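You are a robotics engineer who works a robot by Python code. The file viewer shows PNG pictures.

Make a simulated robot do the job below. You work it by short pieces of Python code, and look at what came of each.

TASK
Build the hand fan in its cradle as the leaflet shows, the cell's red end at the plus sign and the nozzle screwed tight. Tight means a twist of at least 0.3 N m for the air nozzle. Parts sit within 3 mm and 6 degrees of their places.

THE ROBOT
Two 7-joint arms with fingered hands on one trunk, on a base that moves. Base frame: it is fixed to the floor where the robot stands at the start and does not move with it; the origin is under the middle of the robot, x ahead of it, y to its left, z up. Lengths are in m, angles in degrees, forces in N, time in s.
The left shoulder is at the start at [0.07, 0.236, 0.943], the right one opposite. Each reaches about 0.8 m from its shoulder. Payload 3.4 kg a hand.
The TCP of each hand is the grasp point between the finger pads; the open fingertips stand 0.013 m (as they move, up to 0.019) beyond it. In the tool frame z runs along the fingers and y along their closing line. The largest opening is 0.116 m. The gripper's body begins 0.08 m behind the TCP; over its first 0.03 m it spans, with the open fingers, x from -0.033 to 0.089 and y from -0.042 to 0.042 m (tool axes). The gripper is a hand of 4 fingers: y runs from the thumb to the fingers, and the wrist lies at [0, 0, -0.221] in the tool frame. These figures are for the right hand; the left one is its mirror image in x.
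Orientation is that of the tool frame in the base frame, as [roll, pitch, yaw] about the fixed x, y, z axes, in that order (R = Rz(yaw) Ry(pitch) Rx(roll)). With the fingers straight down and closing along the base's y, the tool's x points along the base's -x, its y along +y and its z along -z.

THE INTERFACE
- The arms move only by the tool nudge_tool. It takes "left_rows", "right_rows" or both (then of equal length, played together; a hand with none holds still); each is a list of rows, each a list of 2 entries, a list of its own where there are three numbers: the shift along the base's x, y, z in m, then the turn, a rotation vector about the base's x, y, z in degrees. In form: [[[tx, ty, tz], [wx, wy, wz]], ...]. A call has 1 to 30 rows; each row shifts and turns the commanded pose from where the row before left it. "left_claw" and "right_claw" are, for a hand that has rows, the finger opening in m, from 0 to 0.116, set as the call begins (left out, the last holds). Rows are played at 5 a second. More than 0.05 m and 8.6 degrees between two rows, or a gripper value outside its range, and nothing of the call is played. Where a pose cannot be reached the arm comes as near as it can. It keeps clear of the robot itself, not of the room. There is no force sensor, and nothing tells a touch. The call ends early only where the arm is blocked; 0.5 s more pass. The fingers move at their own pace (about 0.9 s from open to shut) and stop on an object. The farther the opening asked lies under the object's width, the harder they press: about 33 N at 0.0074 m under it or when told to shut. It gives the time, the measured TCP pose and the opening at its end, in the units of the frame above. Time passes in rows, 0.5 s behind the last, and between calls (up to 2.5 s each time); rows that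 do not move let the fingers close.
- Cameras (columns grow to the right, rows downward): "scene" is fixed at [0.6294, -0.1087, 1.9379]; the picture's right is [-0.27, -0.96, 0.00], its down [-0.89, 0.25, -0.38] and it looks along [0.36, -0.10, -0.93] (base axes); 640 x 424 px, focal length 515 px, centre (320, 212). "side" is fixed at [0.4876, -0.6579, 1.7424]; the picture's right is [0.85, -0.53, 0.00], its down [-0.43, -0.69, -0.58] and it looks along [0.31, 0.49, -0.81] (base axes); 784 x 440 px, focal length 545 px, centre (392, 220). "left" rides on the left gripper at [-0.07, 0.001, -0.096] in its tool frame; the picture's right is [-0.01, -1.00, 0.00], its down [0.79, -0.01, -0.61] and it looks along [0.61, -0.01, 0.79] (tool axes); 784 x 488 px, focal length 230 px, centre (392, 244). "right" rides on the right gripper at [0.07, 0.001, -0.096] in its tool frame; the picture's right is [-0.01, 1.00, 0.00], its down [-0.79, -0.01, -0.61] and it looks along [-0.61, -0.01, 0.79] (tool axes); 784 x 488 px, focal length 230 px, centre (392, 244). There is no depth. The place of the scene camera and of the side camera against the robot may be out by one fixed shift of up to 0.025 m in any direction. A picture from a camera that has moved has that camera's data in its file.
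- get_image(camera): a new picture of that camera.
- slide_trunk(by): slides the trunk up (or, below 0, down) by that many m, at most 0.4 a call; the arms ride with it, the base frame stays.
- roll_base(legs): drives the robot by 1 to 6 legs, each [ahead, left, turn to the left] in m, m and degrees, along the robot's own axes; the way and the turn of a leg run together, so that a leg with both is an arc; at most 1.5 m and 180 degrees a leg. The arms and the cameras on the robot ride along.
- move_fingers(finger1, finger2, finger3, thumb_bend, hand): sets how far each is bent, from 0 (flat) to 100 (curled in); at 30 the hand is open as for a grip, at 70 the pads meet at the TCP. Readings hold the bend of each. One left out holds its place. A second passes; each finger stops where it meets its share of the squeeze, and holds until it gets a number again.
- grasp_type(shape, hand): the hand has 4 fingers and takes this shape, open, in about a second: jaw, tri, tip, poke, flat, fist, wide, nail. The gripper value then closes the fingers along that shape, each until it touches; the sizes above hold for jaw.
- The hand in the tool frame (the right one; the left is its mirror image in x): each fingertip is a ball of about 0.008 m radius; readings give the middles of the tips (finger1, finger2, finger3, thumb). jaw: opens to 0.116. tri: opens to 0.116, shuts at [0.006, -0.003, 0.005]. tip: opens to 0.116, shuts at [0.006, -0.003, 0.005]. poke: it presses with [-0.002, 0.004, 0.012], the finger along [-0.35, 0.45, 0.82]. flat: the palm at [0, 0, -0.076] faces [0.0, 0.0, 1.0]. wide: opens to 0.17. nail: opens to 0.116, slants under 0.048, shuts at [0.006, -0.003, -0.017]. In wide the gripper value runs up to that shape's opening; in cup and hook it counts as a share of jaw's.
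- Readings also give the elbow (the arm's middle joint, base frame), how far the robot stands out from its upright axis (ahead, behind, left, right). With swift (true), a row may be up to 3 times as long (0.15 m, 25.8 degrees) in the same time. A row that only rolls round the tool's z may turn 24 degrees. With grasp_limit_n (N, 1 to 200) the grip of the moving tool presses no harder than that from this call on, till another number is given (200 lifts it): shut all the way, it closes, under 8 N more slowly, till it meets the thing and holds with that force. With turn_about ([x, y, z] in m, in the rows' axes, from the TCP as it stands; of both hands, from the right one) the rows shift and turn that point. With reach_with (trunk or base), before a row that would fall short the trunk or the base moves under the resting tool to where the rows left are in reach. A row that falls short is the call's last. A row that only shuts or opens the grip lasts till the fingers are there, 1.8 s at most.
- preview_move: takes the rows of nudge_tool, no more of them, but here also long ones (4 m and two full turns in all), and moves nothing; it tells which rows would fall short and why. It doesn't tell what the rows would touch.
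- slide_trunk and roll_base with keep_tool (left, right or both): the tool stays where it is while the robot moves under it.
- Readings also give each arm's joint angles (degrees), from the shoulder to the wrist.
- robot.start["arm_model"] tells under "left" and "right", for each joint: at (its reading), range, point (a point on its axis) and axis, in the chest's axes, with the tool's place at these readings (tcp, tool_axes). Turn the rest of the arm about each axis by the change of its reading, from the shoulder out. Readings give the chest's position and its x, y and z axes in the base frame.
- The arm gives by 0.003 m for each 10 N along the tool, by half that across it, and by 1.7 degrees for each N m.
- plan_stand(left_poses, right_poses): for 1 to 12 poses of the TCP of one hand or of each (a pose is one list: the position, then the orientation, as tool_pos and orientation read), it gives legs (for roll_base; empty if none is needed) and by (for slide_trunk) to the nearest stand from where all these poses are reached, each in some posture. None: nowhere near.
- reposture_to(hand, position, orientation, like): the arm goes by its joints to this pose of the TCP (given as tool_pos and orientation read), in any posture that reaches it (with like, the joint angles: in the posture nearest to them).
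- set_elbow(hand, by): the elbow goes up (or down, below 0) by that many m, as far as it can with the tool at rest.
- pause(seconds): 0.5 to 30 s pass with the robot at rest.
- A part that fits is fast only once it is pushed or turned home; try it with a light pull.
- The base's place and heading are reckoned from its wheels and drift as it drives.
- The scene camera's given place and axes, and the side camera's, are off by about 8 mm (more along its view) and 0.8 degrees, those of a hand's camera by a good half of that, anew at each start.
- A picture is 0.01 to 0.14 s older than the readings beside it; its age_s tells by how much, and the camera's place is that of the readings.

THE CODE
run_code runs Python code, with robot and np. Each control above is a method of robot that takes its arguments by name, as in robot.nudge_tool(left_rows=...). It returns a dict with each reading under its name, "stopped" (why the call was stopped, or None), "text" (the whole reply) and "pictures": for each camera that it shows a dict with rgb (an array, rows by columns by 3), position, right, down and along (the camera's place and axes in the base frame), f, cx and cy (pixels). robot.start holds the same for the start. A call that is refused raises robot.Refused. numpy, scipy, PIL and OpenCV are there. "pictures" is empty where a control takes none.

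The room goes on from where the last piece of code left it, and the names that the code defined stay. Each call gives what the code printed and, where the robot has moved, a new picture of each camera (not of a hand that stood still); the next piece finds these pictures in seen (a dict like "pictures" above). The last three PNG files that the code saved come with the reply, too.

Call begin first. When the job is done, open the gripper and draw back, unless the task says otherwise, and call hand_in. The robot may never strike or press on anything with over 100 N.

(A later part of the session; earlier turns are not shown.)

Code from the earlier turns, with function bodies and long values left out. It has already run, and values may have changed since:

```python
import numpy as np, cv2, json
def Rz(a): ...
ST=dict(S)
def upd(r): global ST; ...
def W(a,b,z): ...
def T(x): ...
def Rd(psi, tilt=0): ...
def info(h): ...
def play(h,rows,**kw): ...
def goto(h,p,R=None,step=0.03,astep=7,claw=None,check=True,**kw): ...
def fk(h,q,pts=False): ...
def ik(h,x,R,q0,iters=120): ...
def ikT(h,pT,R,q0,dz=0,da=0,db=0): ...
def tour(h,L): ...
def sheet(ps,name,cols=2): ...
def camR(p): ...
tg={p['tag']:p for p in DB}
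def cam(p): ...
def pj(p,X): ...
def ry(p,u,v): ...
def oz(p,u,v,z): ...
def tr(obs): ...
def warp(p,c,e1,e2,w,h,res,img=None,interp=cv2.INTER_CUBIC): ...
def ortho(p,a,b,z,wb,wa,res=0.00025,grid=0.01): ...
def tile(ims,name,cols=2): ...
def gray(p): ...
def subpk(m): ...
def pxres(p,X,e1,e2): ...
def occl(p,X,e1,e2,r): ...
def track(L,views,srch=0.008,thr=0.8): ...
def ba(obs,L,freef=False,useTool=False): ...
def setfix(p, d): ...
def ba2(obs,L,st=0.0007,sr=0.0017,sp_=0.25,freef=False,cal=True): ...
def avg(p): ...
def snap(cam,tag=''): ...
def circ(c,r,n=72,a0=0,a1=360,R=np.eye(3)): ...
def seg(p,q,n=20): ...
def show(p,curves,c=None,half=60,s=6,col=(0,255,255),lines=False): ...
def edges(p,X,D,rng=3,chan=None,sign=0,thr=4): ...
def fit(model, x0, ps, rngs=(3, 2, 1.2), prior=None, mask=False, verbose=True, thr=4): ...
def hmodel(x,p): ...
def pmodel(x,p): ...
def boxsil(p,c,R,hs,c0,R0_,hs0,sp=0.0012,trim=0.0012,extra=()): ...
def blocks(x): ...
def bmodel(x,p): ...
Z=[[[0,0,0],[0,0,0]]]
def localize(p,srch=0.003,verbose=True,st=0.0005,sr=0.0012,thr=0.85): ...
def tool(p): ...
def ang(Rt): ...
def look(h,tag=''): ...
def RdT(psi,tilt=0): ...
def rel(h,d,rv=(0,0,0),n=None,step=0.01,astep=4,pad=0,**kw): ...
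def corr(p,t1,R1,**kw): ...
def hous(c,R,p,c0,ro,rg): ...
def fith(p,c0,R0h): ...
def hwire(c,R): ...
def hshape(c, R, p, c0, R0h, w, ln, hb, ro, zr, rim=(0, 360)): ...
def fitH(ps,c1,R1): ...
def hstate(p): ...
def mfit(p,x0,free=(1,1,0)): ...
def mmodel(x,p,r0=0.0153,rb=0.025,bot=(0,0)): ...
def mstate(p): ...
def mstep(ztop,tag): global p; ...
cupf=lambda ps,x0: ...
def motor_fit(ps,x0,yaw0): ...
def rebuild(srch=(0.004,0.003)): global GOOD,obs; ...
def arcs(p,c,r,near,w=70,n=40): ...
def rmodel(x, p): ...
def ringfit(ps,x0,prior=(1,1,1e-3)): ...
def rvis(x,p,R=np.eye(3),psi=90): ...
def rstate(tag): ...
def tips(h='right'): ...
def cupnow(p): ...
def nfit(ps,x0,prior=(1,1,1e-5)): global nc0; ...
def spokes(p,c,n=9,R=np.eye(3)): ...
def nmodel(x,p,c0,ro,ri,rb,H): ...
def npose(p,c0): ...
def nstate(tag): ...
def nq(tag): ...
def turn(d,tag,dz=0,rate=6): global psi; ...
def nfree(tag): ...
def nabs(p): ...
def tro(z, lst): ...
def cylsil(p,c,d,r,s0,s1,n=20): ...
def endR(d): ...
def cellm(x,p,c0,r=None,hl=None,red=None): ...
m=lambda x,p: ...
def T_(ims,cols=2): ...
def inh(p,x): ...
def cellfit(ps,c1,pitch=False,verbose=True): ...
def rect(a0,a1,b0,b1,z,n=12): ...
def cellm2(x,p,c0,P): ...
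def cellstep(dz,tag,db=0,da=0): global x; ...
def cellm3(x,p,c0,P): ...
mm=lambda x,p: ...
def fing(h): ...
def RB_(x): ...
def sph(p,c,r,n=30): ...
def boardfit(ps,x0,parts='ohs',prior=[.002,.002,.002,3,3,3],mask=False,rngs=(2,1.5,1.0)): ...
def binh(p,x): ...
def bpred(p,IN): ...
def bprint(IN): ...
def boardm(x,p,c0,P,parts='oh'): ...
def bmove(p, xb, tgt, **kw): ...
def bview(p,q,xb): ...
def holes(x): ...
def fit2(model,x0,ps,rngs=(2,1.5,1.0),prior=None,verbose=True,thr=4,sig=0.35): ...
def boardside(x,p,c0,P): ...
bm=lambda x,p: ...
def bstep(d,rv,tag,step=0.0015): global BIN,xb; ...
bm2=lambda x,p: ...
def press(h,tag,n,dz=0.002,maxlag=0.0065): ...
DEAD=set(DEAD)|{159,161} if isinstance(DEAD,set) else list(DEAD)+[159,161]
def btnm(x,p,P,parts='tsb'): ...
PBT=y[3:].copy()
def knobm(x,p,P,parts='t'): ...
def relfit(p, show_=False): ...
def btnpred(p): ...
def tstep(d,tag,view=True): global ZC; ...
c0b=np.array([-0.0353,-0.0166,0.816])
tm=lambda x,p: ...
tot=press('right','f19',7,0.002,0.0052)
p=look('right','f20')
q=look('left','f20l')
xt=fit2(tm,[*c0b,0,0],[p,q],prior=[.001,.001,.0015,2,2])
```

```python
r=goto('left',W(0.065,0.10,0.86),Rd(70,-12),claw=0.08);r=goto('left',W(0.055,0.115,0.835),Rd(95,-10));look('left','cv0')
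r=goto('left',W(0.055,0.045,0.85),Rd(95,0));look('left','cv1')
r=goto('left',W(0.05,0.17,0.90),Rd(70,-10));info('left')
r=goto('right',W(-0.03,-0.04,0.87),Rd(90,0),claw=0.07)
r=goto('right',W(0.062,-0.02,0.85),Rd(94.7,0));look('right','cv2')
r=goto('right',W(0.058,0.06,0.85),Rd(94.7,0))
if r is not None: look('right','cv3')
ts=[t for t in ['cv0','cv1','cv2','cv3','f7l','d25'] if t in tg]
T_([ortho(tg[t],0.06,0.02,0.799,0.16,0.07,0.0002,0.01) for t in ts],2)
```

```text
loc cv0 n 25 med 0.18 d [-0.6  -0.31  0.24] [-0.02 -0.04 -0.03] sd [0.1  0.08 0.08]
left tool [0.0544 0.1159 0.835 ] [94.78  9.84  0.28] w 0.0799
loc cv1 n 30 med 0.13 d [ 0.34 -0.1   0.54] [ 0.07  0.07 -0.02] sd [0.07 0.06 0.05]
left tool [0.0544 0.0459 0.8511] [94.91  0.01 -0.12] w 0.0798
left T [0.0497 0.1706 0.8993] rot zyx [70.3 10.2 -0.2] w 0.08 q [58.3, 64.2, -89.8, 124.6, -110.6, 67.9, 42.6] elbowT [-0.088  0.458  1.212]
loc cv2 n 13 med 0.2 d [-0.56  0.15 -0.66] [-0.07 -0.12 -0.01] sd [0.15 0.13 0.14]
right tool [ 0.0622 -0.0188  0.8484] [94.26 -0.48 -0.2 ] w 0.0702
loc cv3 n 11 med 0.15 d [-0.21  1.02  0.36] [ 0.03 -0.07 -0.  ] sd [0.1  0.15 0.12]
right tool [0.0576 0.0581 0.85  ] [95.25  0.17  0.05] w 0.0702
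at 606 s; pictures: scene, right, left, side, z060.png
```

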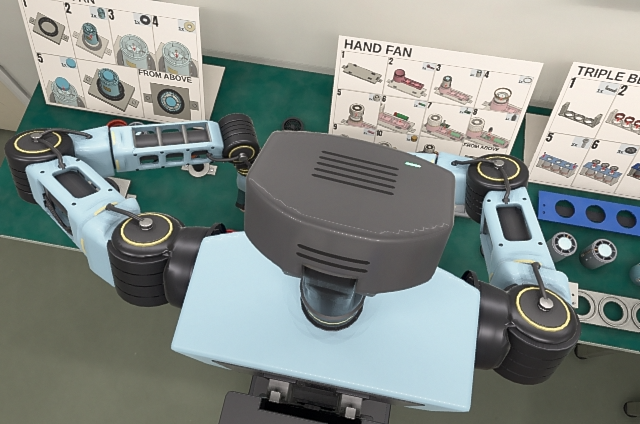

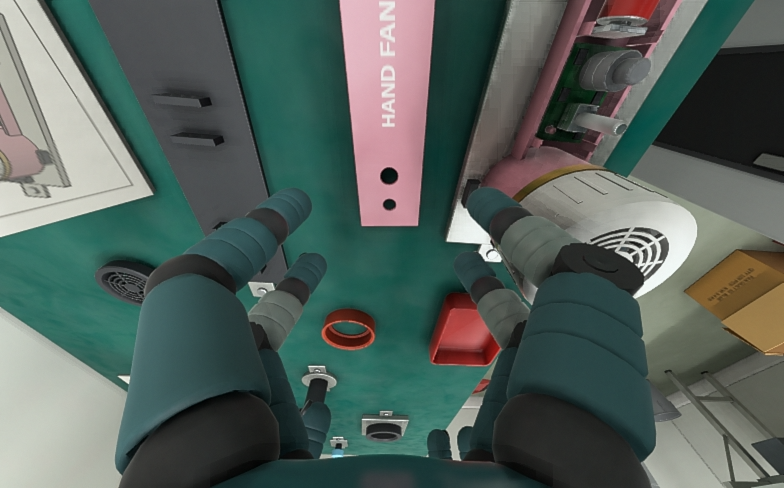

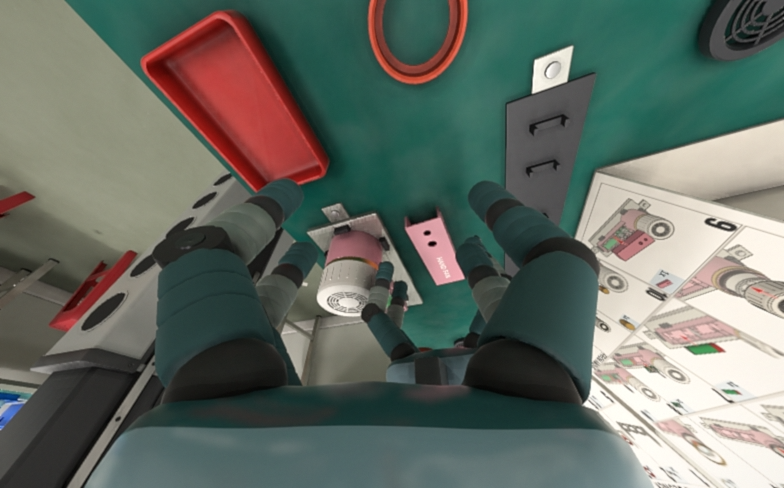

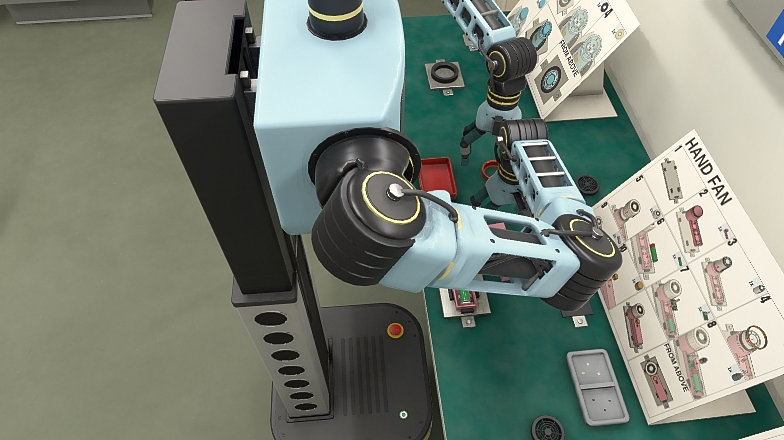

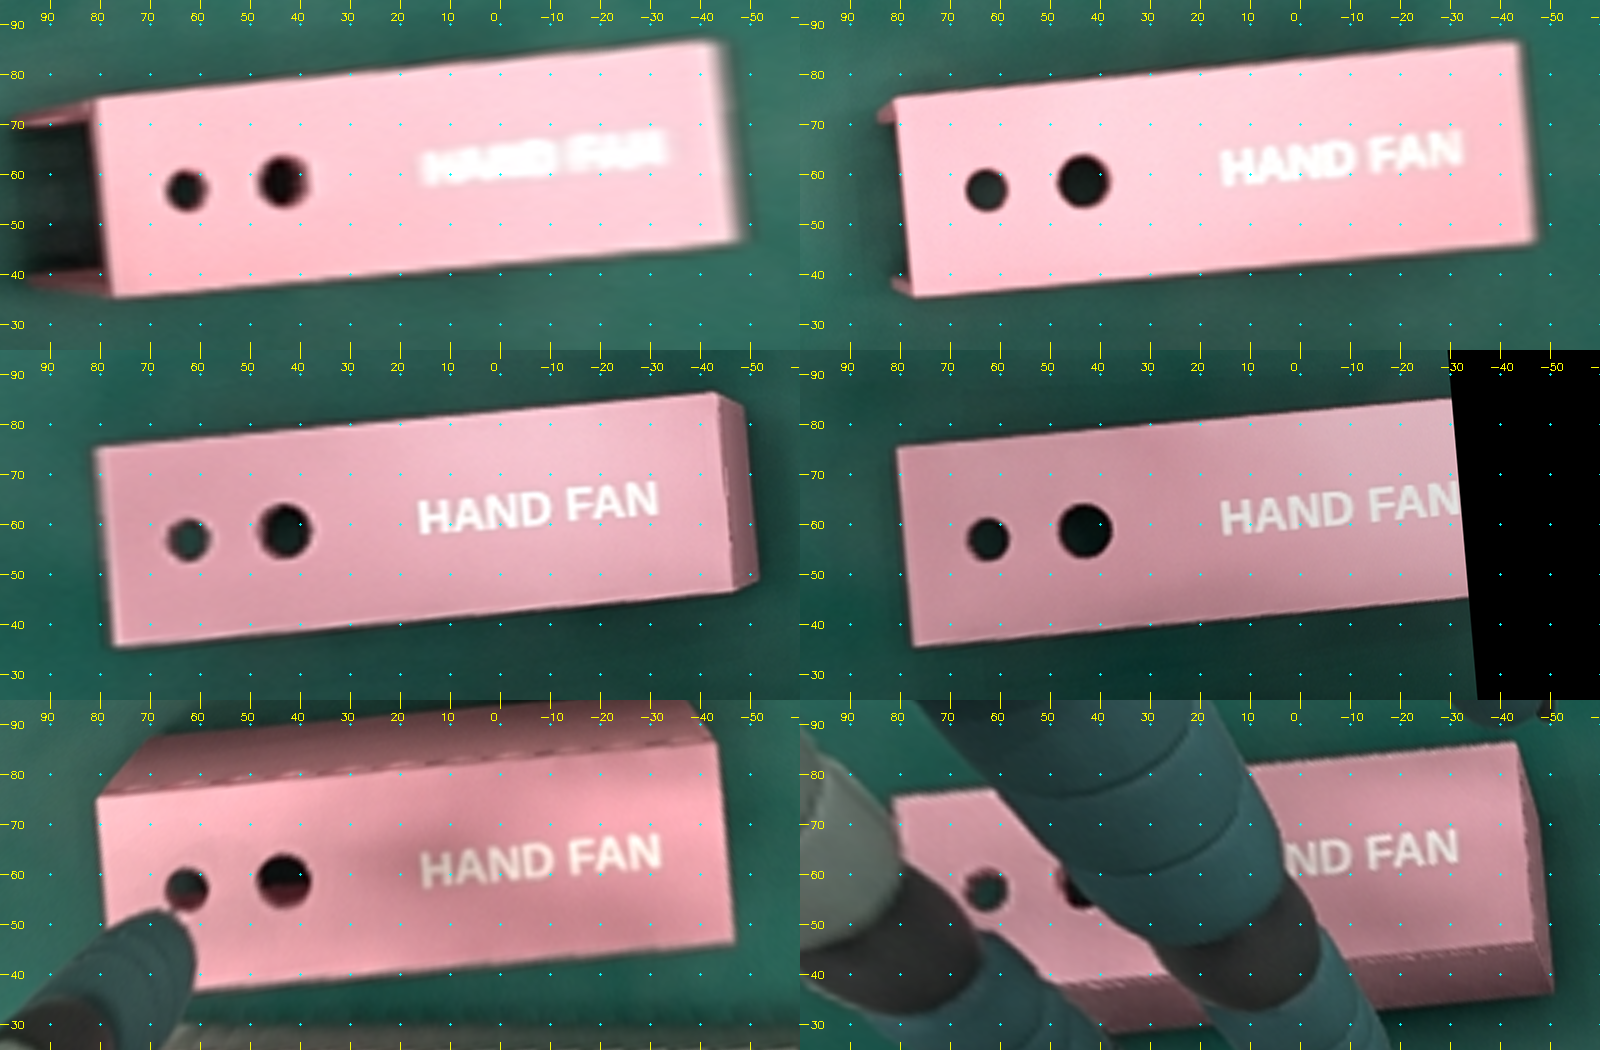

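```python
def covm(x,p,P,parts='oh'):
    hw,hl,h,b1,r1,b2,r2=P
    c=np.array(x[:3]);R=RB_(x);F=lambda *v:c+R@np.array(v,float);out=[]
    o=(cam(p)[0]-c0c[:3])@RB_(c0c)
    if 'o' in parts:
        for s in(1,-1):
            out.append(seg(F(s*hw,-hl+0.002,0),F(s*hw,hl-0.002,0),50))
            out.append(seg(F(-hw+0.003,s*hl,0),F(hw-0.003,s*hl,0),20))
    if 'h' in parts:
        a=np.degrees(np.arctan2(o[1],o[0]))
        out.append(circ(F(0,b1,0),r1,14,a-90,a+90,R));out.append(circ(F(0,b2,0),r2,16,a-90,a+90,R))
    if 'H' in parts:
        out.append(circ(F(0,b1,0),r1,20,R=R));out.append(circ(F(0,b2,0),r2,24,R=R))
    if 'b' in parts:
        if abs(o[0])>0.03: s=np.sign(o[0]);out.append(seg(F(s*hw,-hl+0.002,-h),F(s*hw,hl-0.002,-h),50))
        if o[1]<-0.07: out.append(seg(F(-hw+0.002,-hl,-h),F(hw-0.002,-hl,-h),20))
    return out
c0c=np.array([0.061,0.017,0.799,5.0,0,0])
ps=[tg[t] for t in ['cv0','cv1','cv2','cv3','f7l','d10l','f8l','ce6','d5']]
y=fit2(lambda y,p:covm([*y[:4],0,0],p,y[4:],'oHb'),[*c0c[:4],0.02,0.0622,0.019,0.0455,0.0043,0.0261,0.0054],ps,(2.5,1.5,1),prior=[.001]*3+[1]+[.001]*7)
XC=np.array([*y[:4],0,0]);PCV=y[4:].copy();print(PCV*1e3)
T_([show(p,covm(XC,p,PCV,'oHb'),c=XC[:3],half=(130,130),s=2) for p in ps[:6]],3)
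T_([show(tg['cv0'],[],c=[0.0555,0.079,0.79],half=(50,40),s=8),show(tg['e0'],[],c=[0.0555,0.079,0.79],half=(50,40),s=8)],2)
```

```text
fit2 [0.061  0.017  0.7991 5.1259 0.02   0.0623 0.0197 0.0456 0.0042 0.0262 0.0053] sd [0.     0.     0.     0.0274 0.     0.     0.0001 0.0001 0.0001 0.0001 0.0001] n 1645 med 0.202
[20.0159 62.328  19.7327 45.6482  4.1792 26.203   5.2586]
at 606 s; pictures: z061.png, z062.png
```

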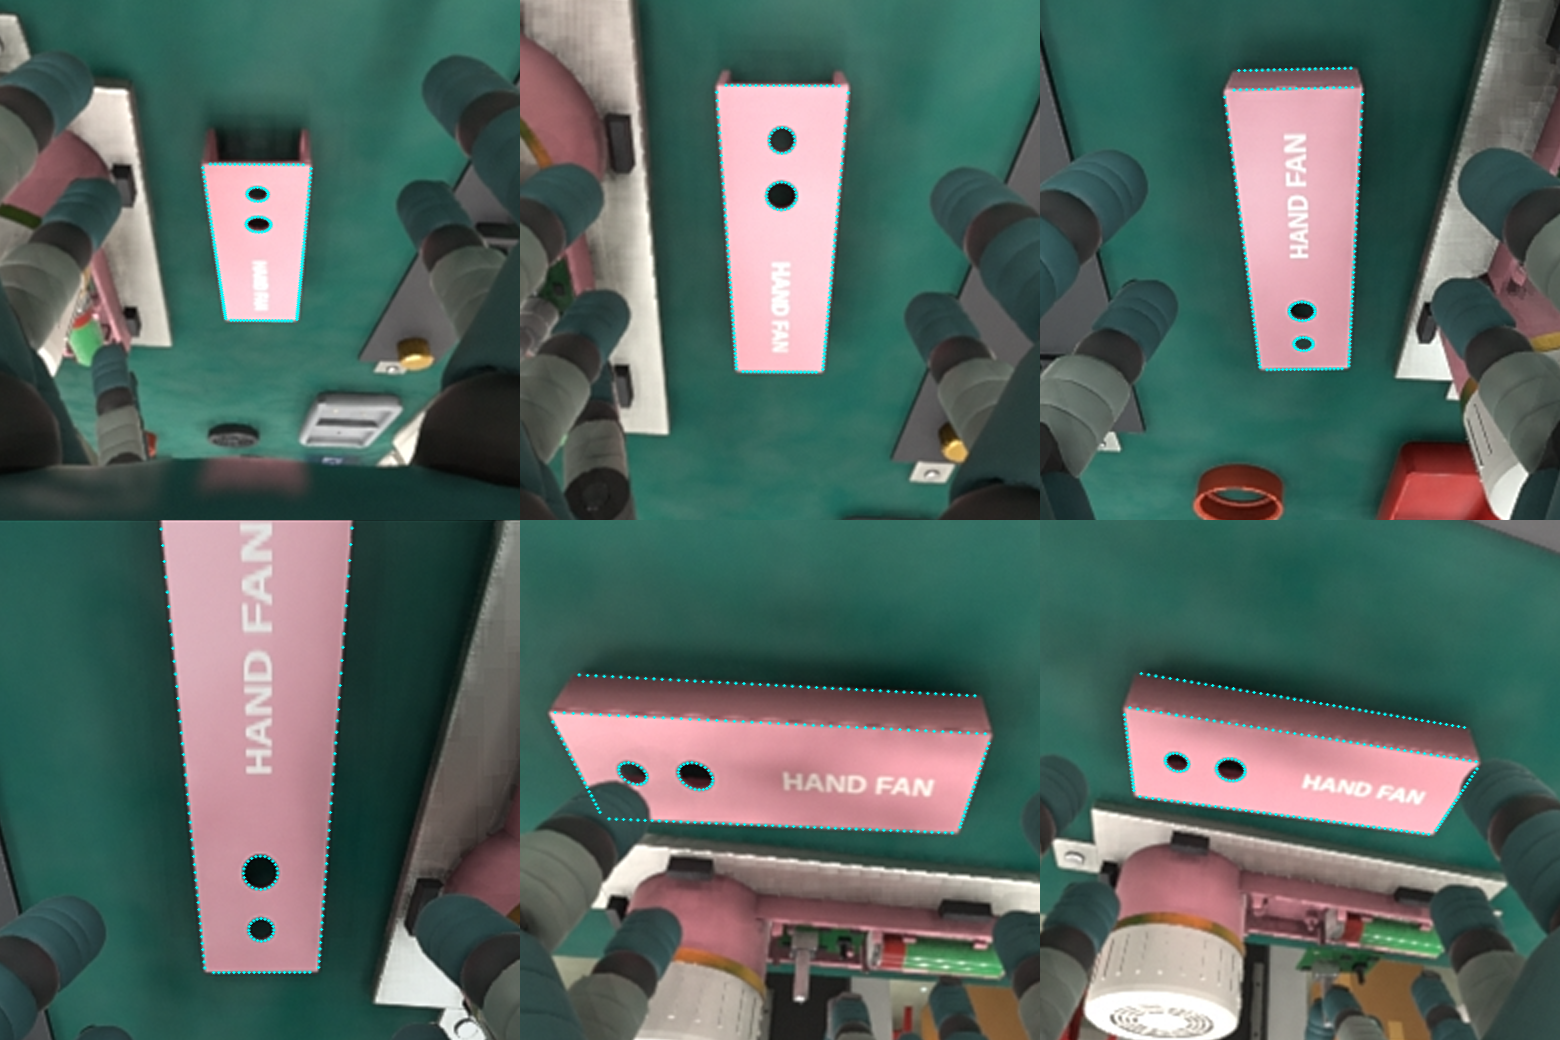

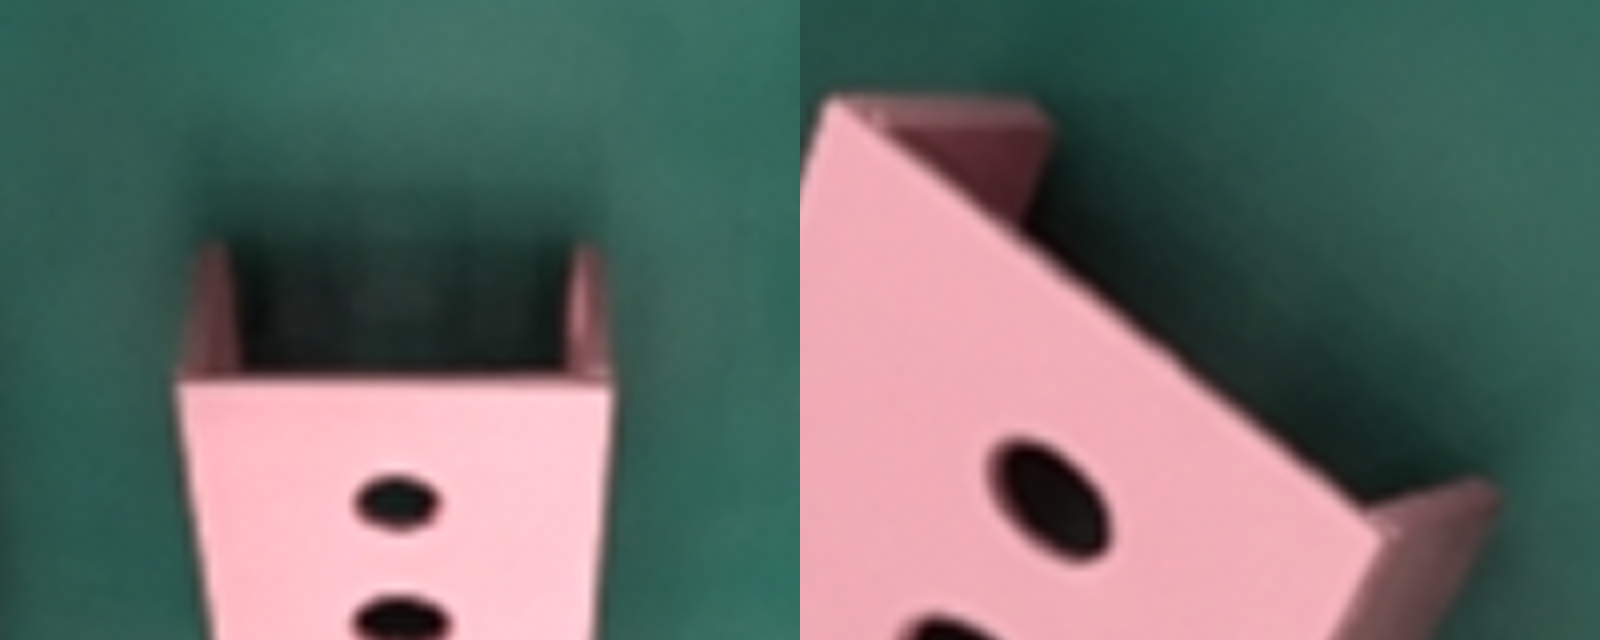

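```python
def rimm(x,p):
    a,b,z,yaw,hw=x;R=Rz(yaw);F=lambda u,v,w=0:np.array([a,b,z])+R@[u,v,w]
    out=[seg(F(-hw+0.002,0),F(hw-0.002,0),24)]
    for s in(1,-1):
        out+=[seg(F(s*hw,0.002),F(s*hw,0.017),12),seg(F(s*hw,0.05),F(s*hw,0.10),30)]
    return out
ps=[tg[t] for t in ['f16','f20','f7','f8','f12']]
for p in ps[:3]: fit2(rimm,[-0.0358,-0.1052,0.8007,0,0.02],[p],(1.5,1,0.8),prior=[.001,.001,.00005,1,.0005])
xr=fit2(rimm,[-0.0358,-0.1052,0.8007,0,0.02],ps[:2],(1.5,1,0.8),prior=[.001,.001,.00005,1,.0005])
nzc=np.array([-0.0354,0.0527,0.85])
m=lambda x,p:cylsil(p,np.array([x[0],x[1],0.85]),np.array([0,0,1.]),x[2],-0.014,0.008,20)
pn=[tg[t] for t in ['f20','f8','f7l','f8l','d10l','cv0','d25','d24']]
xn=fit2(m,[-0.0354,0.0527,0.033],pn,(2,1.5,1),prior=[.001,.001,.001])
T_([show(p,m(xn,p),c=nzc,half=(80,80),s=2) for p in pn],4)
T_([show(tg['f20'],rimm(xr,tg['f20']),c=(388,165),half=(70,130),s=4),np.clip(show(tg['f7l'],[],c=[-0.0354,0.02,0.825],half=(35,32.5),s=16)*1.3,0,255)[:,:800]],2) if False else None
T_([show(tg['f20'],rimm(xr,tg['f20']),c=(388,165),half=(100,130),s=4),np.clip(show(tg['f7l'],[],c=[-0.0354,0.02,0.825],half=(25,32.5),s=16)*1.3,0,255)],2)
```

```text
fit2 [-0.0358 -0.1053  0.8007  0.2222  0.0201] sd [0.0001 0.0001 0.     0.0877 0.0001] n 111 med 0.161
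fit2 [-0.0357 -0.1053  0.8007  0.2696  0.02  ] sd [0.0001 0.0001 0.     0.0936 0.0001] n 100 med 0.239
fit2 [-0.0356 -0.1054  0.8007  0.0532  0.02  ] sd [0.0001 0.0001 0.     0.083  0.0001] n 109 med 0.159
fit2 [-0.0358 -0.1053  0.8007  0.2567  0.0201] sd [0.0001 0.     0.     0.0634 0.    ] n 205 med 0.218
fit2 [-0.0356  0.0529  0.0336] sd [0.0001 0.0001 0.0001] n 204 med 0.509
at 606 s; pictures: z063.png, z064.png
```

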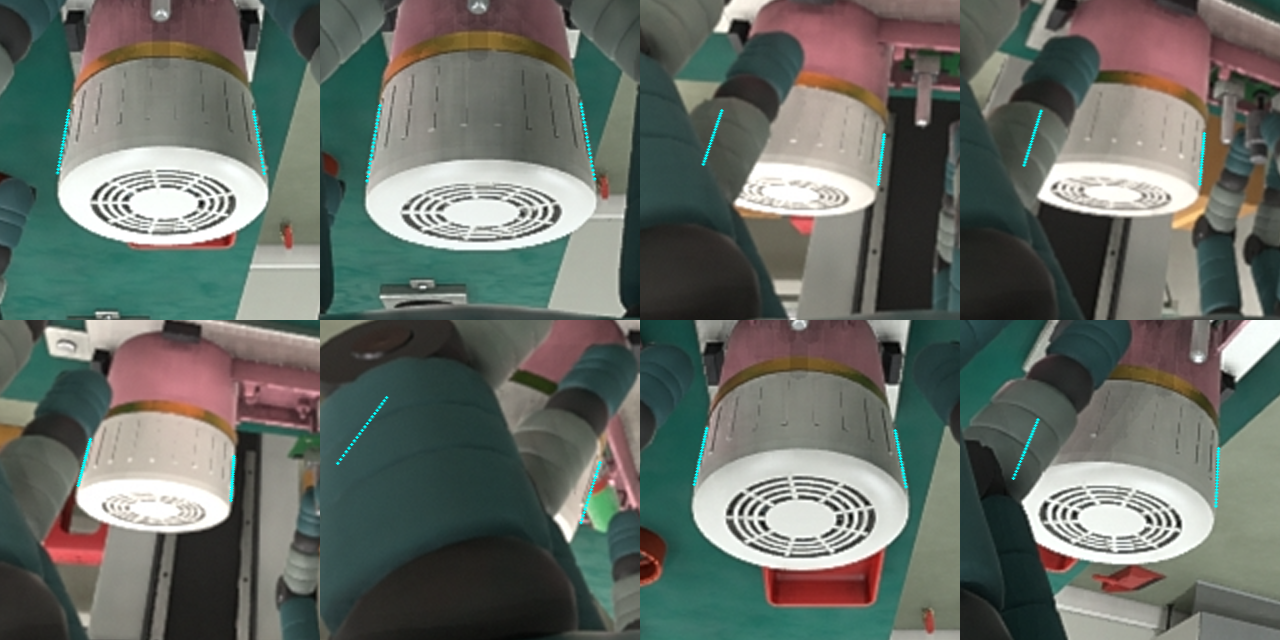

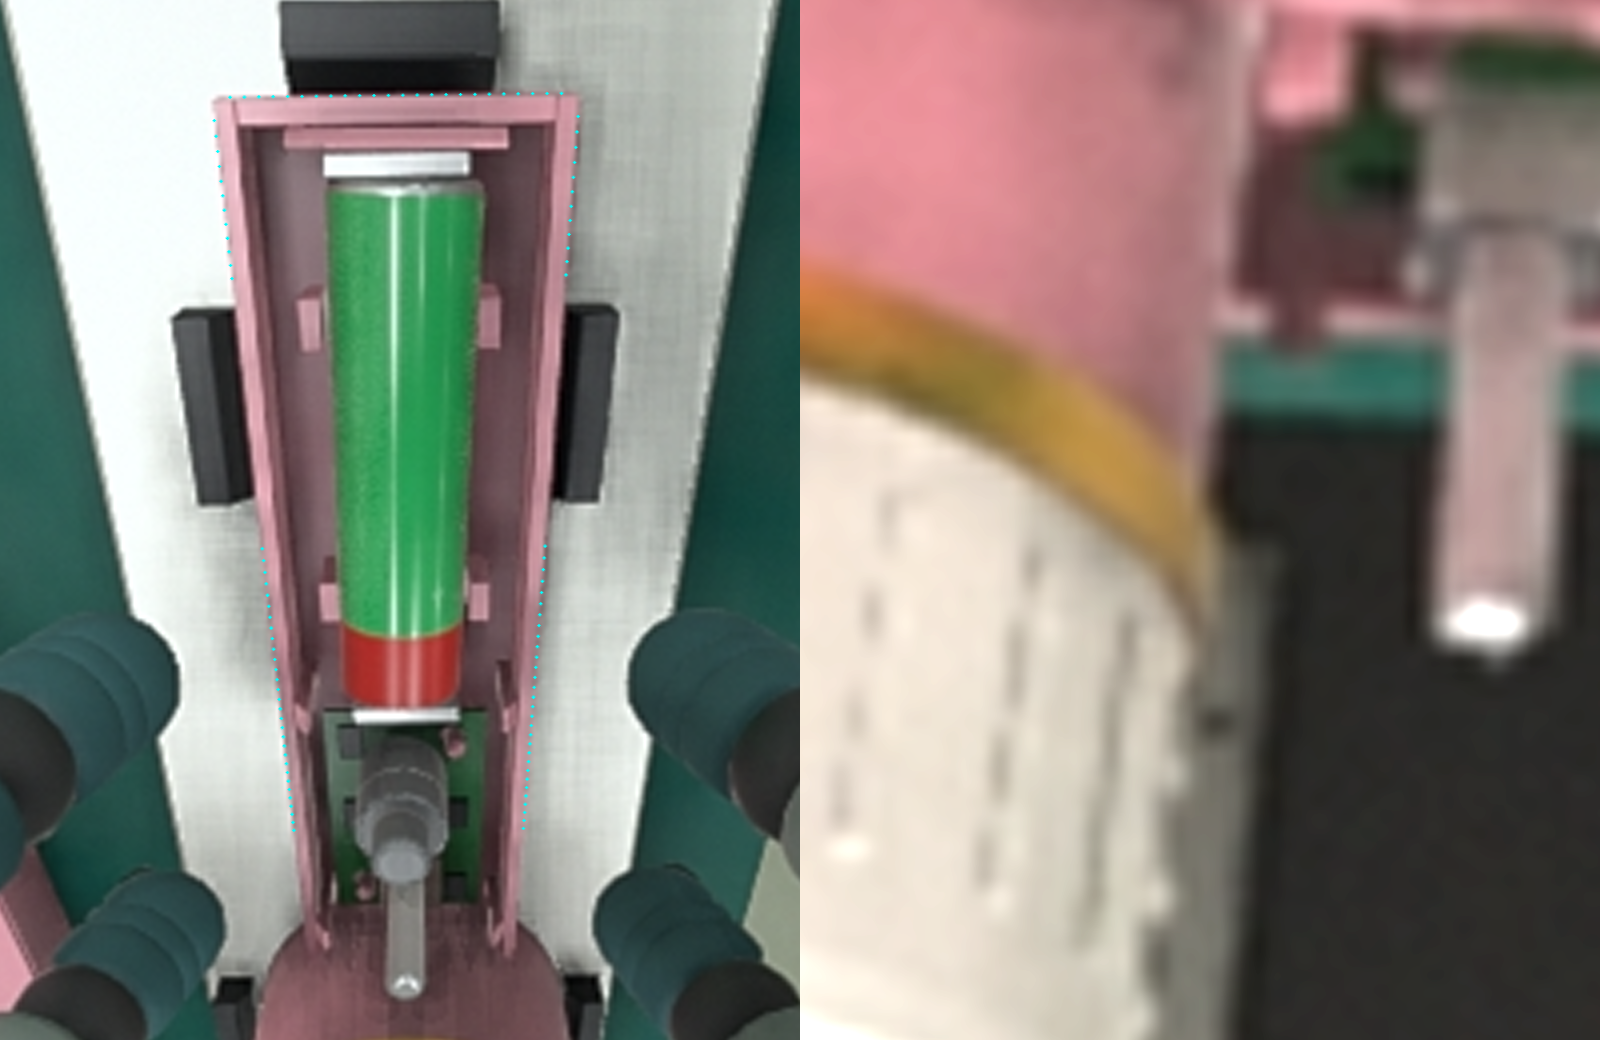

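```python
CT=np.array([-0.03565,-0.0430,0.8202,-0.14,0,0])
r=goto('right',W(0.0624,0.005,0.84),Rd(95.1,0),claw=0.054)
p=look('right','cv4')
r=corr(p,[0.0624,0.005,0.815],RdT(95.1),step=0.008,pad=1)
p=look('right','cv5');q=look('left','cv5l')
r=corr(p,[0.0624,0.005,0.7975],RdT(95.1),step=0.005,pad=1)
p=look('right','cv6');q=look('left','cv6l');fing('right')
T_([show(q,[],c=[0.02,0.03,0.83],half=(70,60),s=6)],1)
```

```text
loc cv4 n 14 med 0.18 d [-0.14  0.08 -0.01] [ 0.01 -0.08 -0.05] sd [0.11 0.12 0.16]
right tool [0.0624 0.0062 0.8387] [94.81  0.21 -0.5 ] w 0.0538
loc cv5 n 11 med 0.26 d [ 0.05  0.72 -0.06] [-0.04 -0.05 -0.01] sd [0.09 0.1  0.15]
right tool [0.0621 0.0066 0.8157] [95.22 -0.07  0.18] w 0.0538
loc cv5l n 49 med 0.15 d [ 0.26 -0.97 -0.06] [ 0.01  0.02 -0.01] sd [0.17 0.09 0.1 ]
left tool [0.0498 0.1702 0.8997] [70.37 10.07 -0.07] w 0.08
loc cv6 n 9 med 0.24 d [-0.16  1.35 -0.2 ] [-0.06 -0.1   0.01] sd [0.09 0.1  0.15]
right tool [0.0631 0.0062 0.7986] [95.28 -0.03  0.1 ] w 0.0538
loc cv6l n 48 med 0.15 d [ 0.29 -1.02 -0.06] [ 0.02  0.03 -0.01] sd [0.18 0.09 0.1 ]
left tool [0.0499 0.1701 0.8997] [70.38 10.06 -0.06] w 0.08
right bend [52.0, 51.0, 52.0, 52.0] tips [[19.2, 34.5, 4.4], [-19.3, 34.8, 5.4], [-18.7, -35.4, 4.8], [18.5, -34.8, 5.0]] w 0.0538
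at 609 s; pictures: scene, right, side, z065.png
```

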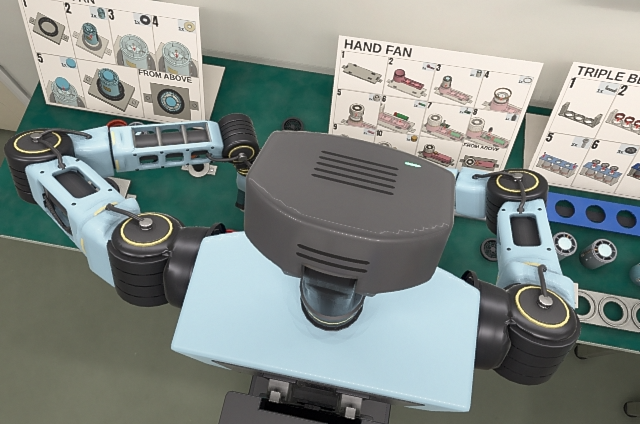

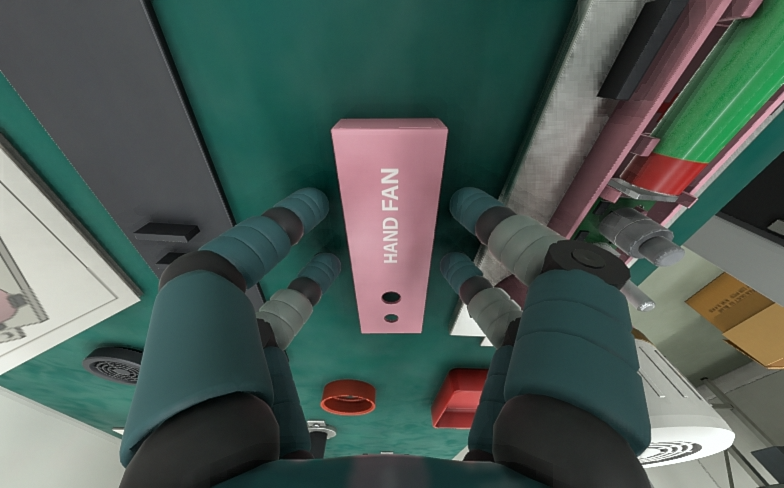

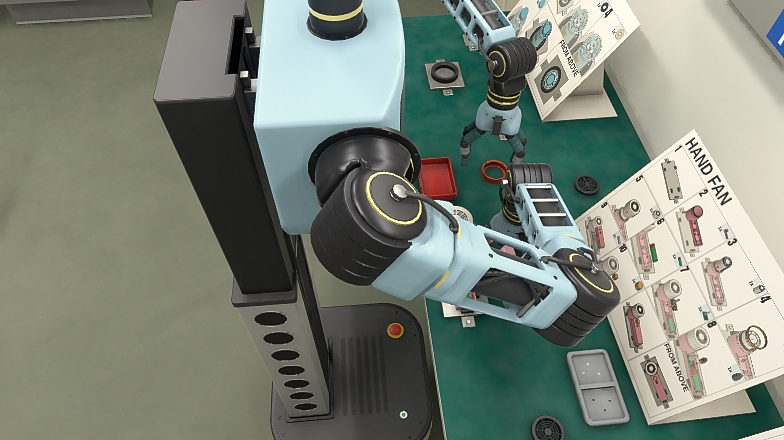

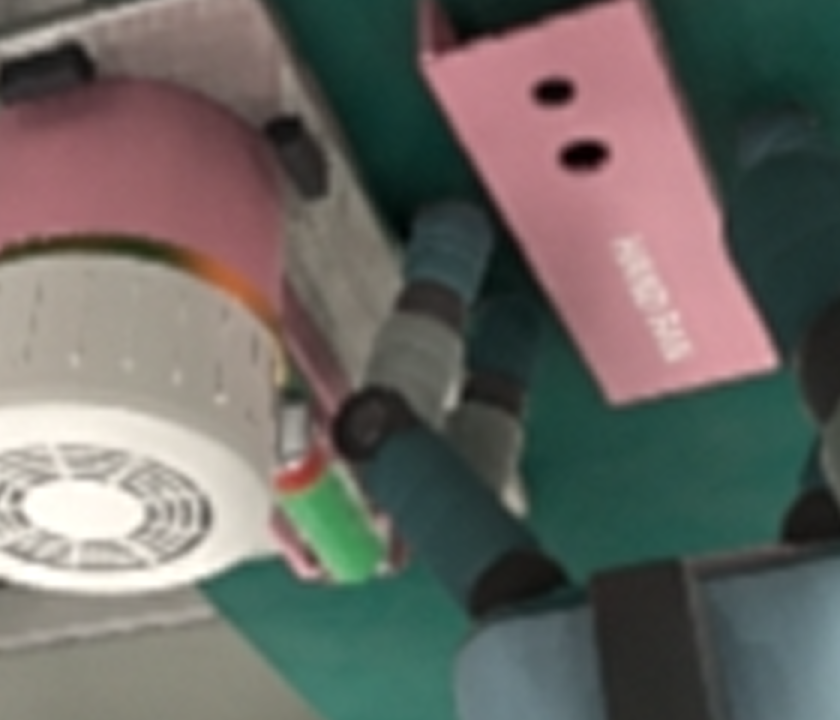

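```python
r=rel('right',[-0.0006,0,-0.0012],n=1,pad=1)
r=play('right',Z*4,right_claw=0.0,grasp_limit_n=14);fing('right')
dead=[0,1,2,166,167,168,169,170,171]
DEAD=set(DEAD)|set(dead) if isinstance(DEAD,set) else list(DEAD)+dead
p=look('right','cv7')
def covfit(ps,x0,parts='oH',prior=[.001,.001,.001,1,1,1]):
    global c0c
    c0c=np.array(x0);return fit2(lambda x,p:covm(x,p,PCV,parts if p['cam']=='right' else parts+'b'),x0,ps,(2.5,1.5,1),prior=prior)
xc_=covfit([p],XC);CIN=binh(p,xc_);bprint(CIN)
r=rel('right',[0.004,0,0.012],step=0.004,pad=1);fing('right')
p=look('right','cv8');xc_=covfit([p],bpred(p,CIN));CIN=binh(p,xc_);bprint(CIN)
T_([show(p,covm(xc_,p,PCV,'oH'),c=(388,225),half=(90,120),s=4)],1)
```

```text
right bend [57.0, 58.0, 59.0, 58.0] tips [[18.7, 25.8, 4.1], [-19.8, 26.4, 4.2], [-18.6, -23.3, 4.0], [18.9, -24.1, 4.1]] w 0.0351
loc cv7 n 3 med 0.07 d [-0.08  0.57 -0.43] [-0.02 -0.09  0.09] sd [0.25 0.16 0.18]
right tool [0.0628 0.0061 0.7968] [95.37 -0.17  0.1 ] w 0.0351
fit2 [ 0.0602  0.0168  0.7987  4.603   0.0186 -0.5563] sd [0.0001 0.0001 0.0001 0.0593 0.1174 0.5122] n 190 med 0.218
in hand [-10.9    1.59  -1.83] [-0.77 -0.15 -0.66]
right bend [57.0, 58.0, 59.0, 58.0] tips [[18.7, 25.8, 4.1], [-19.8, 26.4, 4.2], [-18.6, -23.3, 4.0], [18.9, -24.1, 4.1]] w 0.0351
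loc cv8 n 4 med 0.08 d [ 0.53  0.74 -0.65] [-0.03 -0.09  0.05] sd [0.25 0.16 0.17]
right tool [0.0669 0.0069 0.8094] [95.29 -0.04  0.09] w 0.0351
fit2 [ 0.0643  0.0176  0.8112  4.5095 -0.148  -0.5444] sd [0.0001 0.0001 0.0001 0.0608 0.1206 0.5196] n 190 med 0.201
in hand [-10.94   1.59  -1.75] [-0.78 -0.19 -0.64]
at 613 s; pictures: scene, right, side, z066.png
```

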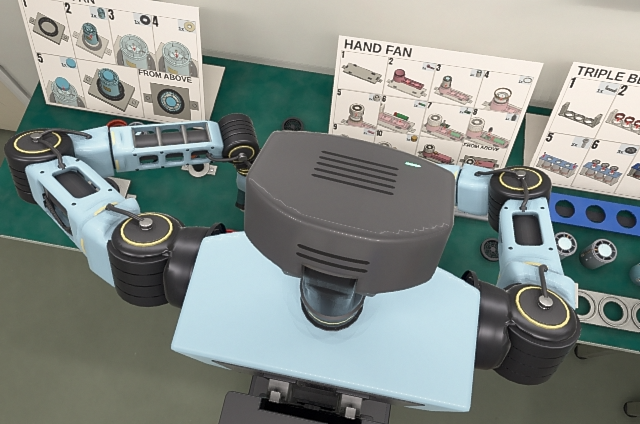

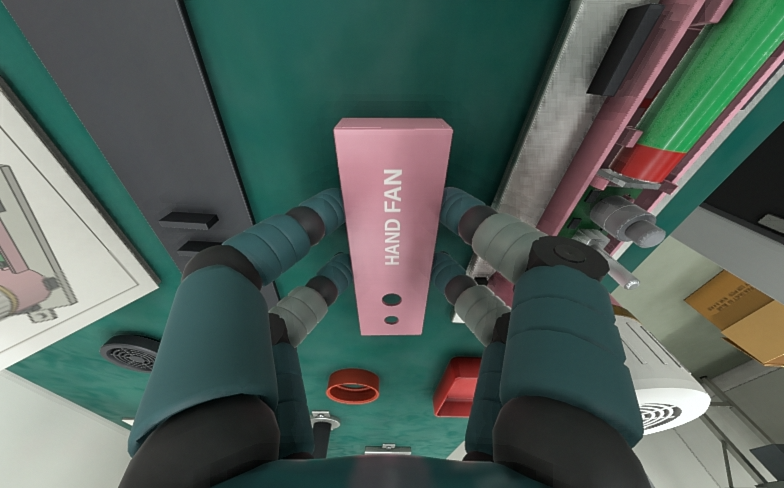

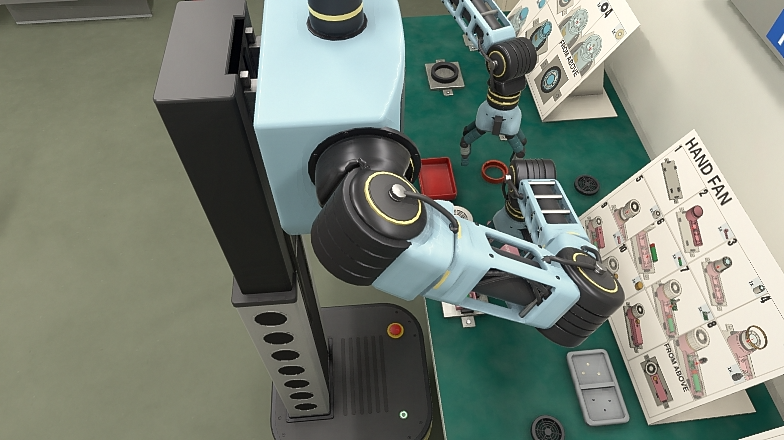

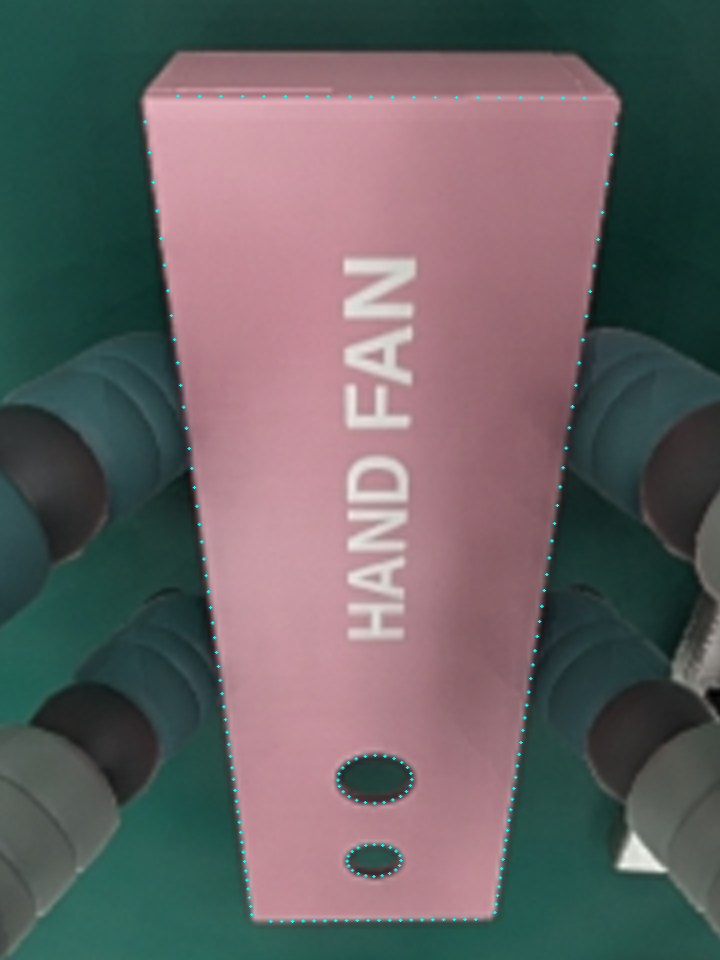

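```python
r=goto('right',W(0.068,0.0,0.855),Rd(93,0),step=0.012)
r=goto('right',W(0.05,-0.064,0.855),Rd(90.6,0),step=0.015)
r=goto('right',W(-0.034,-0.064,0.855),Rd(90.6,0),step=0.015);info('right');fing('right')
r=goto('left',W(0.08,0.07,0.88),Rd(25,-15),claw=0.10);r=goto('left',W(0.075,-0.005,0.835),Rd(5,-22));info('left')
p=look('right','cv9');q=look('left','cv9l')
xc_=covfit([p],bpred(p,CIN),'oHb');bprint(binh(p,xc_))
```

```text
right T [-0.0333 -0.063   0.8564] rot zyx [90.4  0.1  0. ] w 0.0352 q [62.7, 28.0, -110.0, 121.9, -129.0, 77.7, 101.8] elbowT [ 0.005 -0.354  1.159]
right bend [58.0, 58.0, 59.0, 58.0] tips [[18.7, 25.8, 4.1], [-19.8, 26.4, 4.2], [-18.6, -23.3, 4.0], [18.9, -24.1, 4.1]] w 0.0352
left T [ 0.0749 -0.0051  0.8356] rot zyx [ 4.4 22.2 -0.5] w 0.1007 q [59.7, 13.2, -94.6, 74.7, -95.2, 79.4, -23.1] elbowT [0.023 0.258 1.147]
loc cv9 n 7 med 0.16 d [ 0.25  0.49 -0.53] [-0.05  0.03  0.07] sd [0.16 0.14 0.14]
right tool [-0.0336 -0.0638  0.8549] [90.48  0.07  0.  ] w 0.0352
localize: too few 2
left tool [ 0.075  -0.0055  0.8346] [ 4.46 22.09 -0.52] w 0.1007
fit2 [-0.0351 -0.0532  0.8566 -0.2382 -0.1554 -0.4407] sd [0.0001 0.0001 0.0001 0.0629 0.1218 0.5055] n 189 med 0.208
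in hand [-10.69   1.38  -1.71] [-0.72 -0.08 -0.44]
at 621 s; pictures: scene, right, left, side
```

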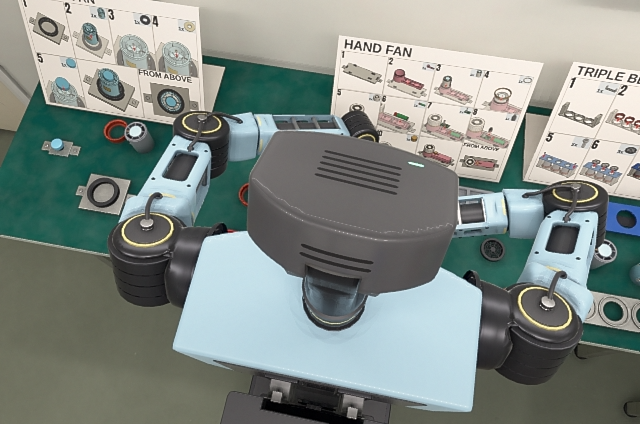

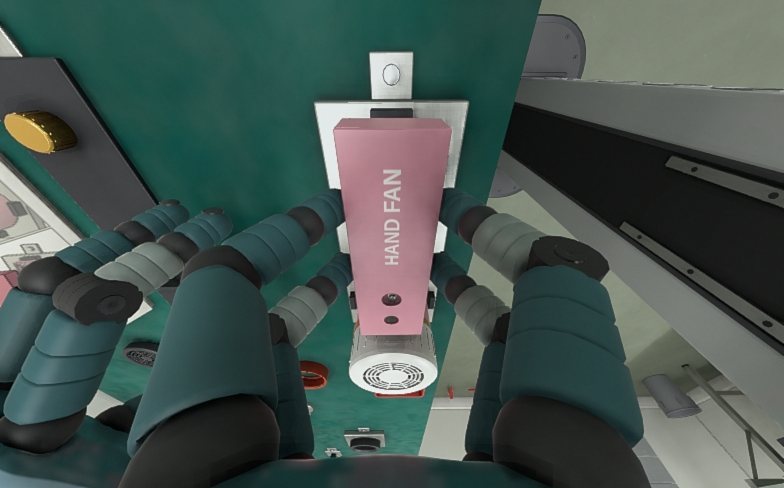

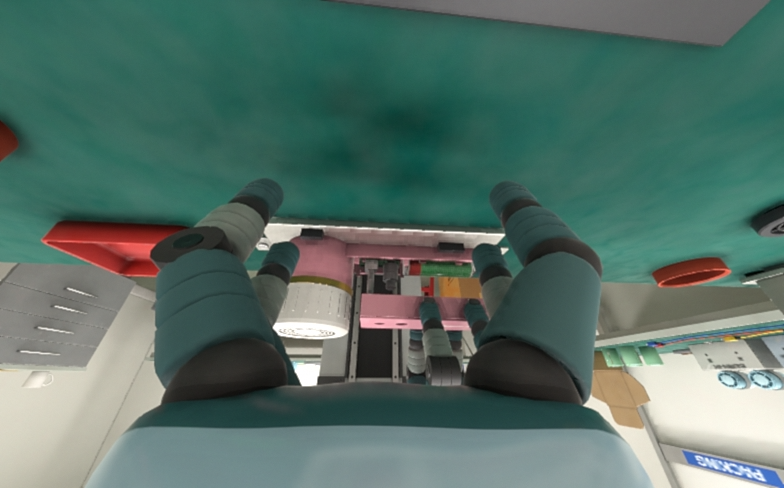

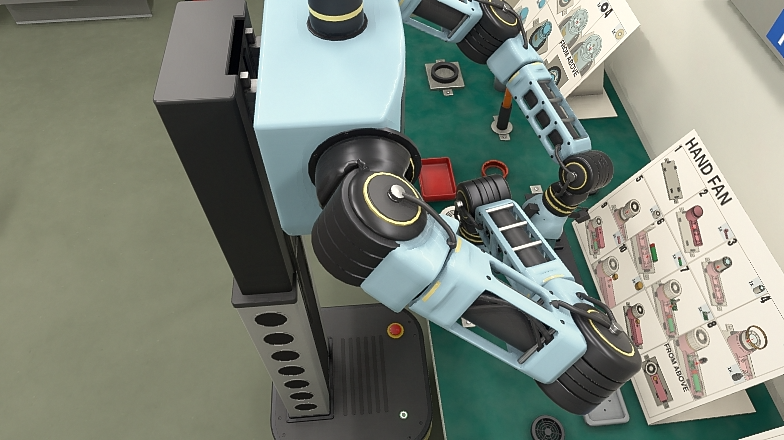

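```python
CIN=binh(p,xc_)
r=bmove(p,xc_,[CT[0],CT[1]-0.0035,0.8365,-0.14,0,0],step=0.004,pad=1)
def cstate(tag,view=True):
    global xc_,CIN
    p=localize(snap('right',tag));q=snap('left',tag+'l')
    xc_=covfit([p],bpred(p,CIN),'oHb',prior=[.001,.001,.001,1,.7,.5]);IN=binh(p,xc_);bprint(IN);CIN=IN
    R=RB_(xc_);F=lambda v,w=0:np.array(xc_[:3])+R@[0,v,w];Rt=RB_(CT);G=lambda v,w=0:CT[:3]+Rt@[0,v,w]
    print('   front off',((F(0.06,-0.0195)-G(0.06,-0.0195))*1e3).round(2),'rear off',((F(-0.06,-0.0195)-G(-0.06,-0.0195))*1e3).round(2),'tool',tool(p)[0],'w',ST['right_gripper_width'])
    if view:
        T_([show(p,[],c=(392,310),half=(45,30),s=8),show(p,[],c=(392,115),half=(72,48),s=5)],2)
        T_([np.clip(show(q,[],c=(415,275),half=(90,35),s=8)*1.25,0,255)],1)
    return p,q
p,q=cstate('cv10')
```

```text
move [ -0.54   6.67 -20.18] [0.16 0.44 0.1 ]
loc cv10 n 5 med 0.04 d [ 0.3   0.51 -0.31] [ 0.02 -0.01 -0.05] sd [0.17 0.16 0.11]
fit2 [-0.0347 -0.0462  0.8367  0.2863  0.0174 -0.2507] sd [0.     0.0001 0.0001 0.0611 0.12   0.3866] n 184 med 0.186
in hand [-10.63   0.83  -1.68] [-0.55  0.08 -0.29]
   front off [ 0.64 -3.15 16.52] rear off [ 1.53 -3.15 16.49] tool [-0.0337 -0.0568  0.835 ] w 0.0349
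at 623 s; pictures: scene, right, side, z067.png, z068.png
```

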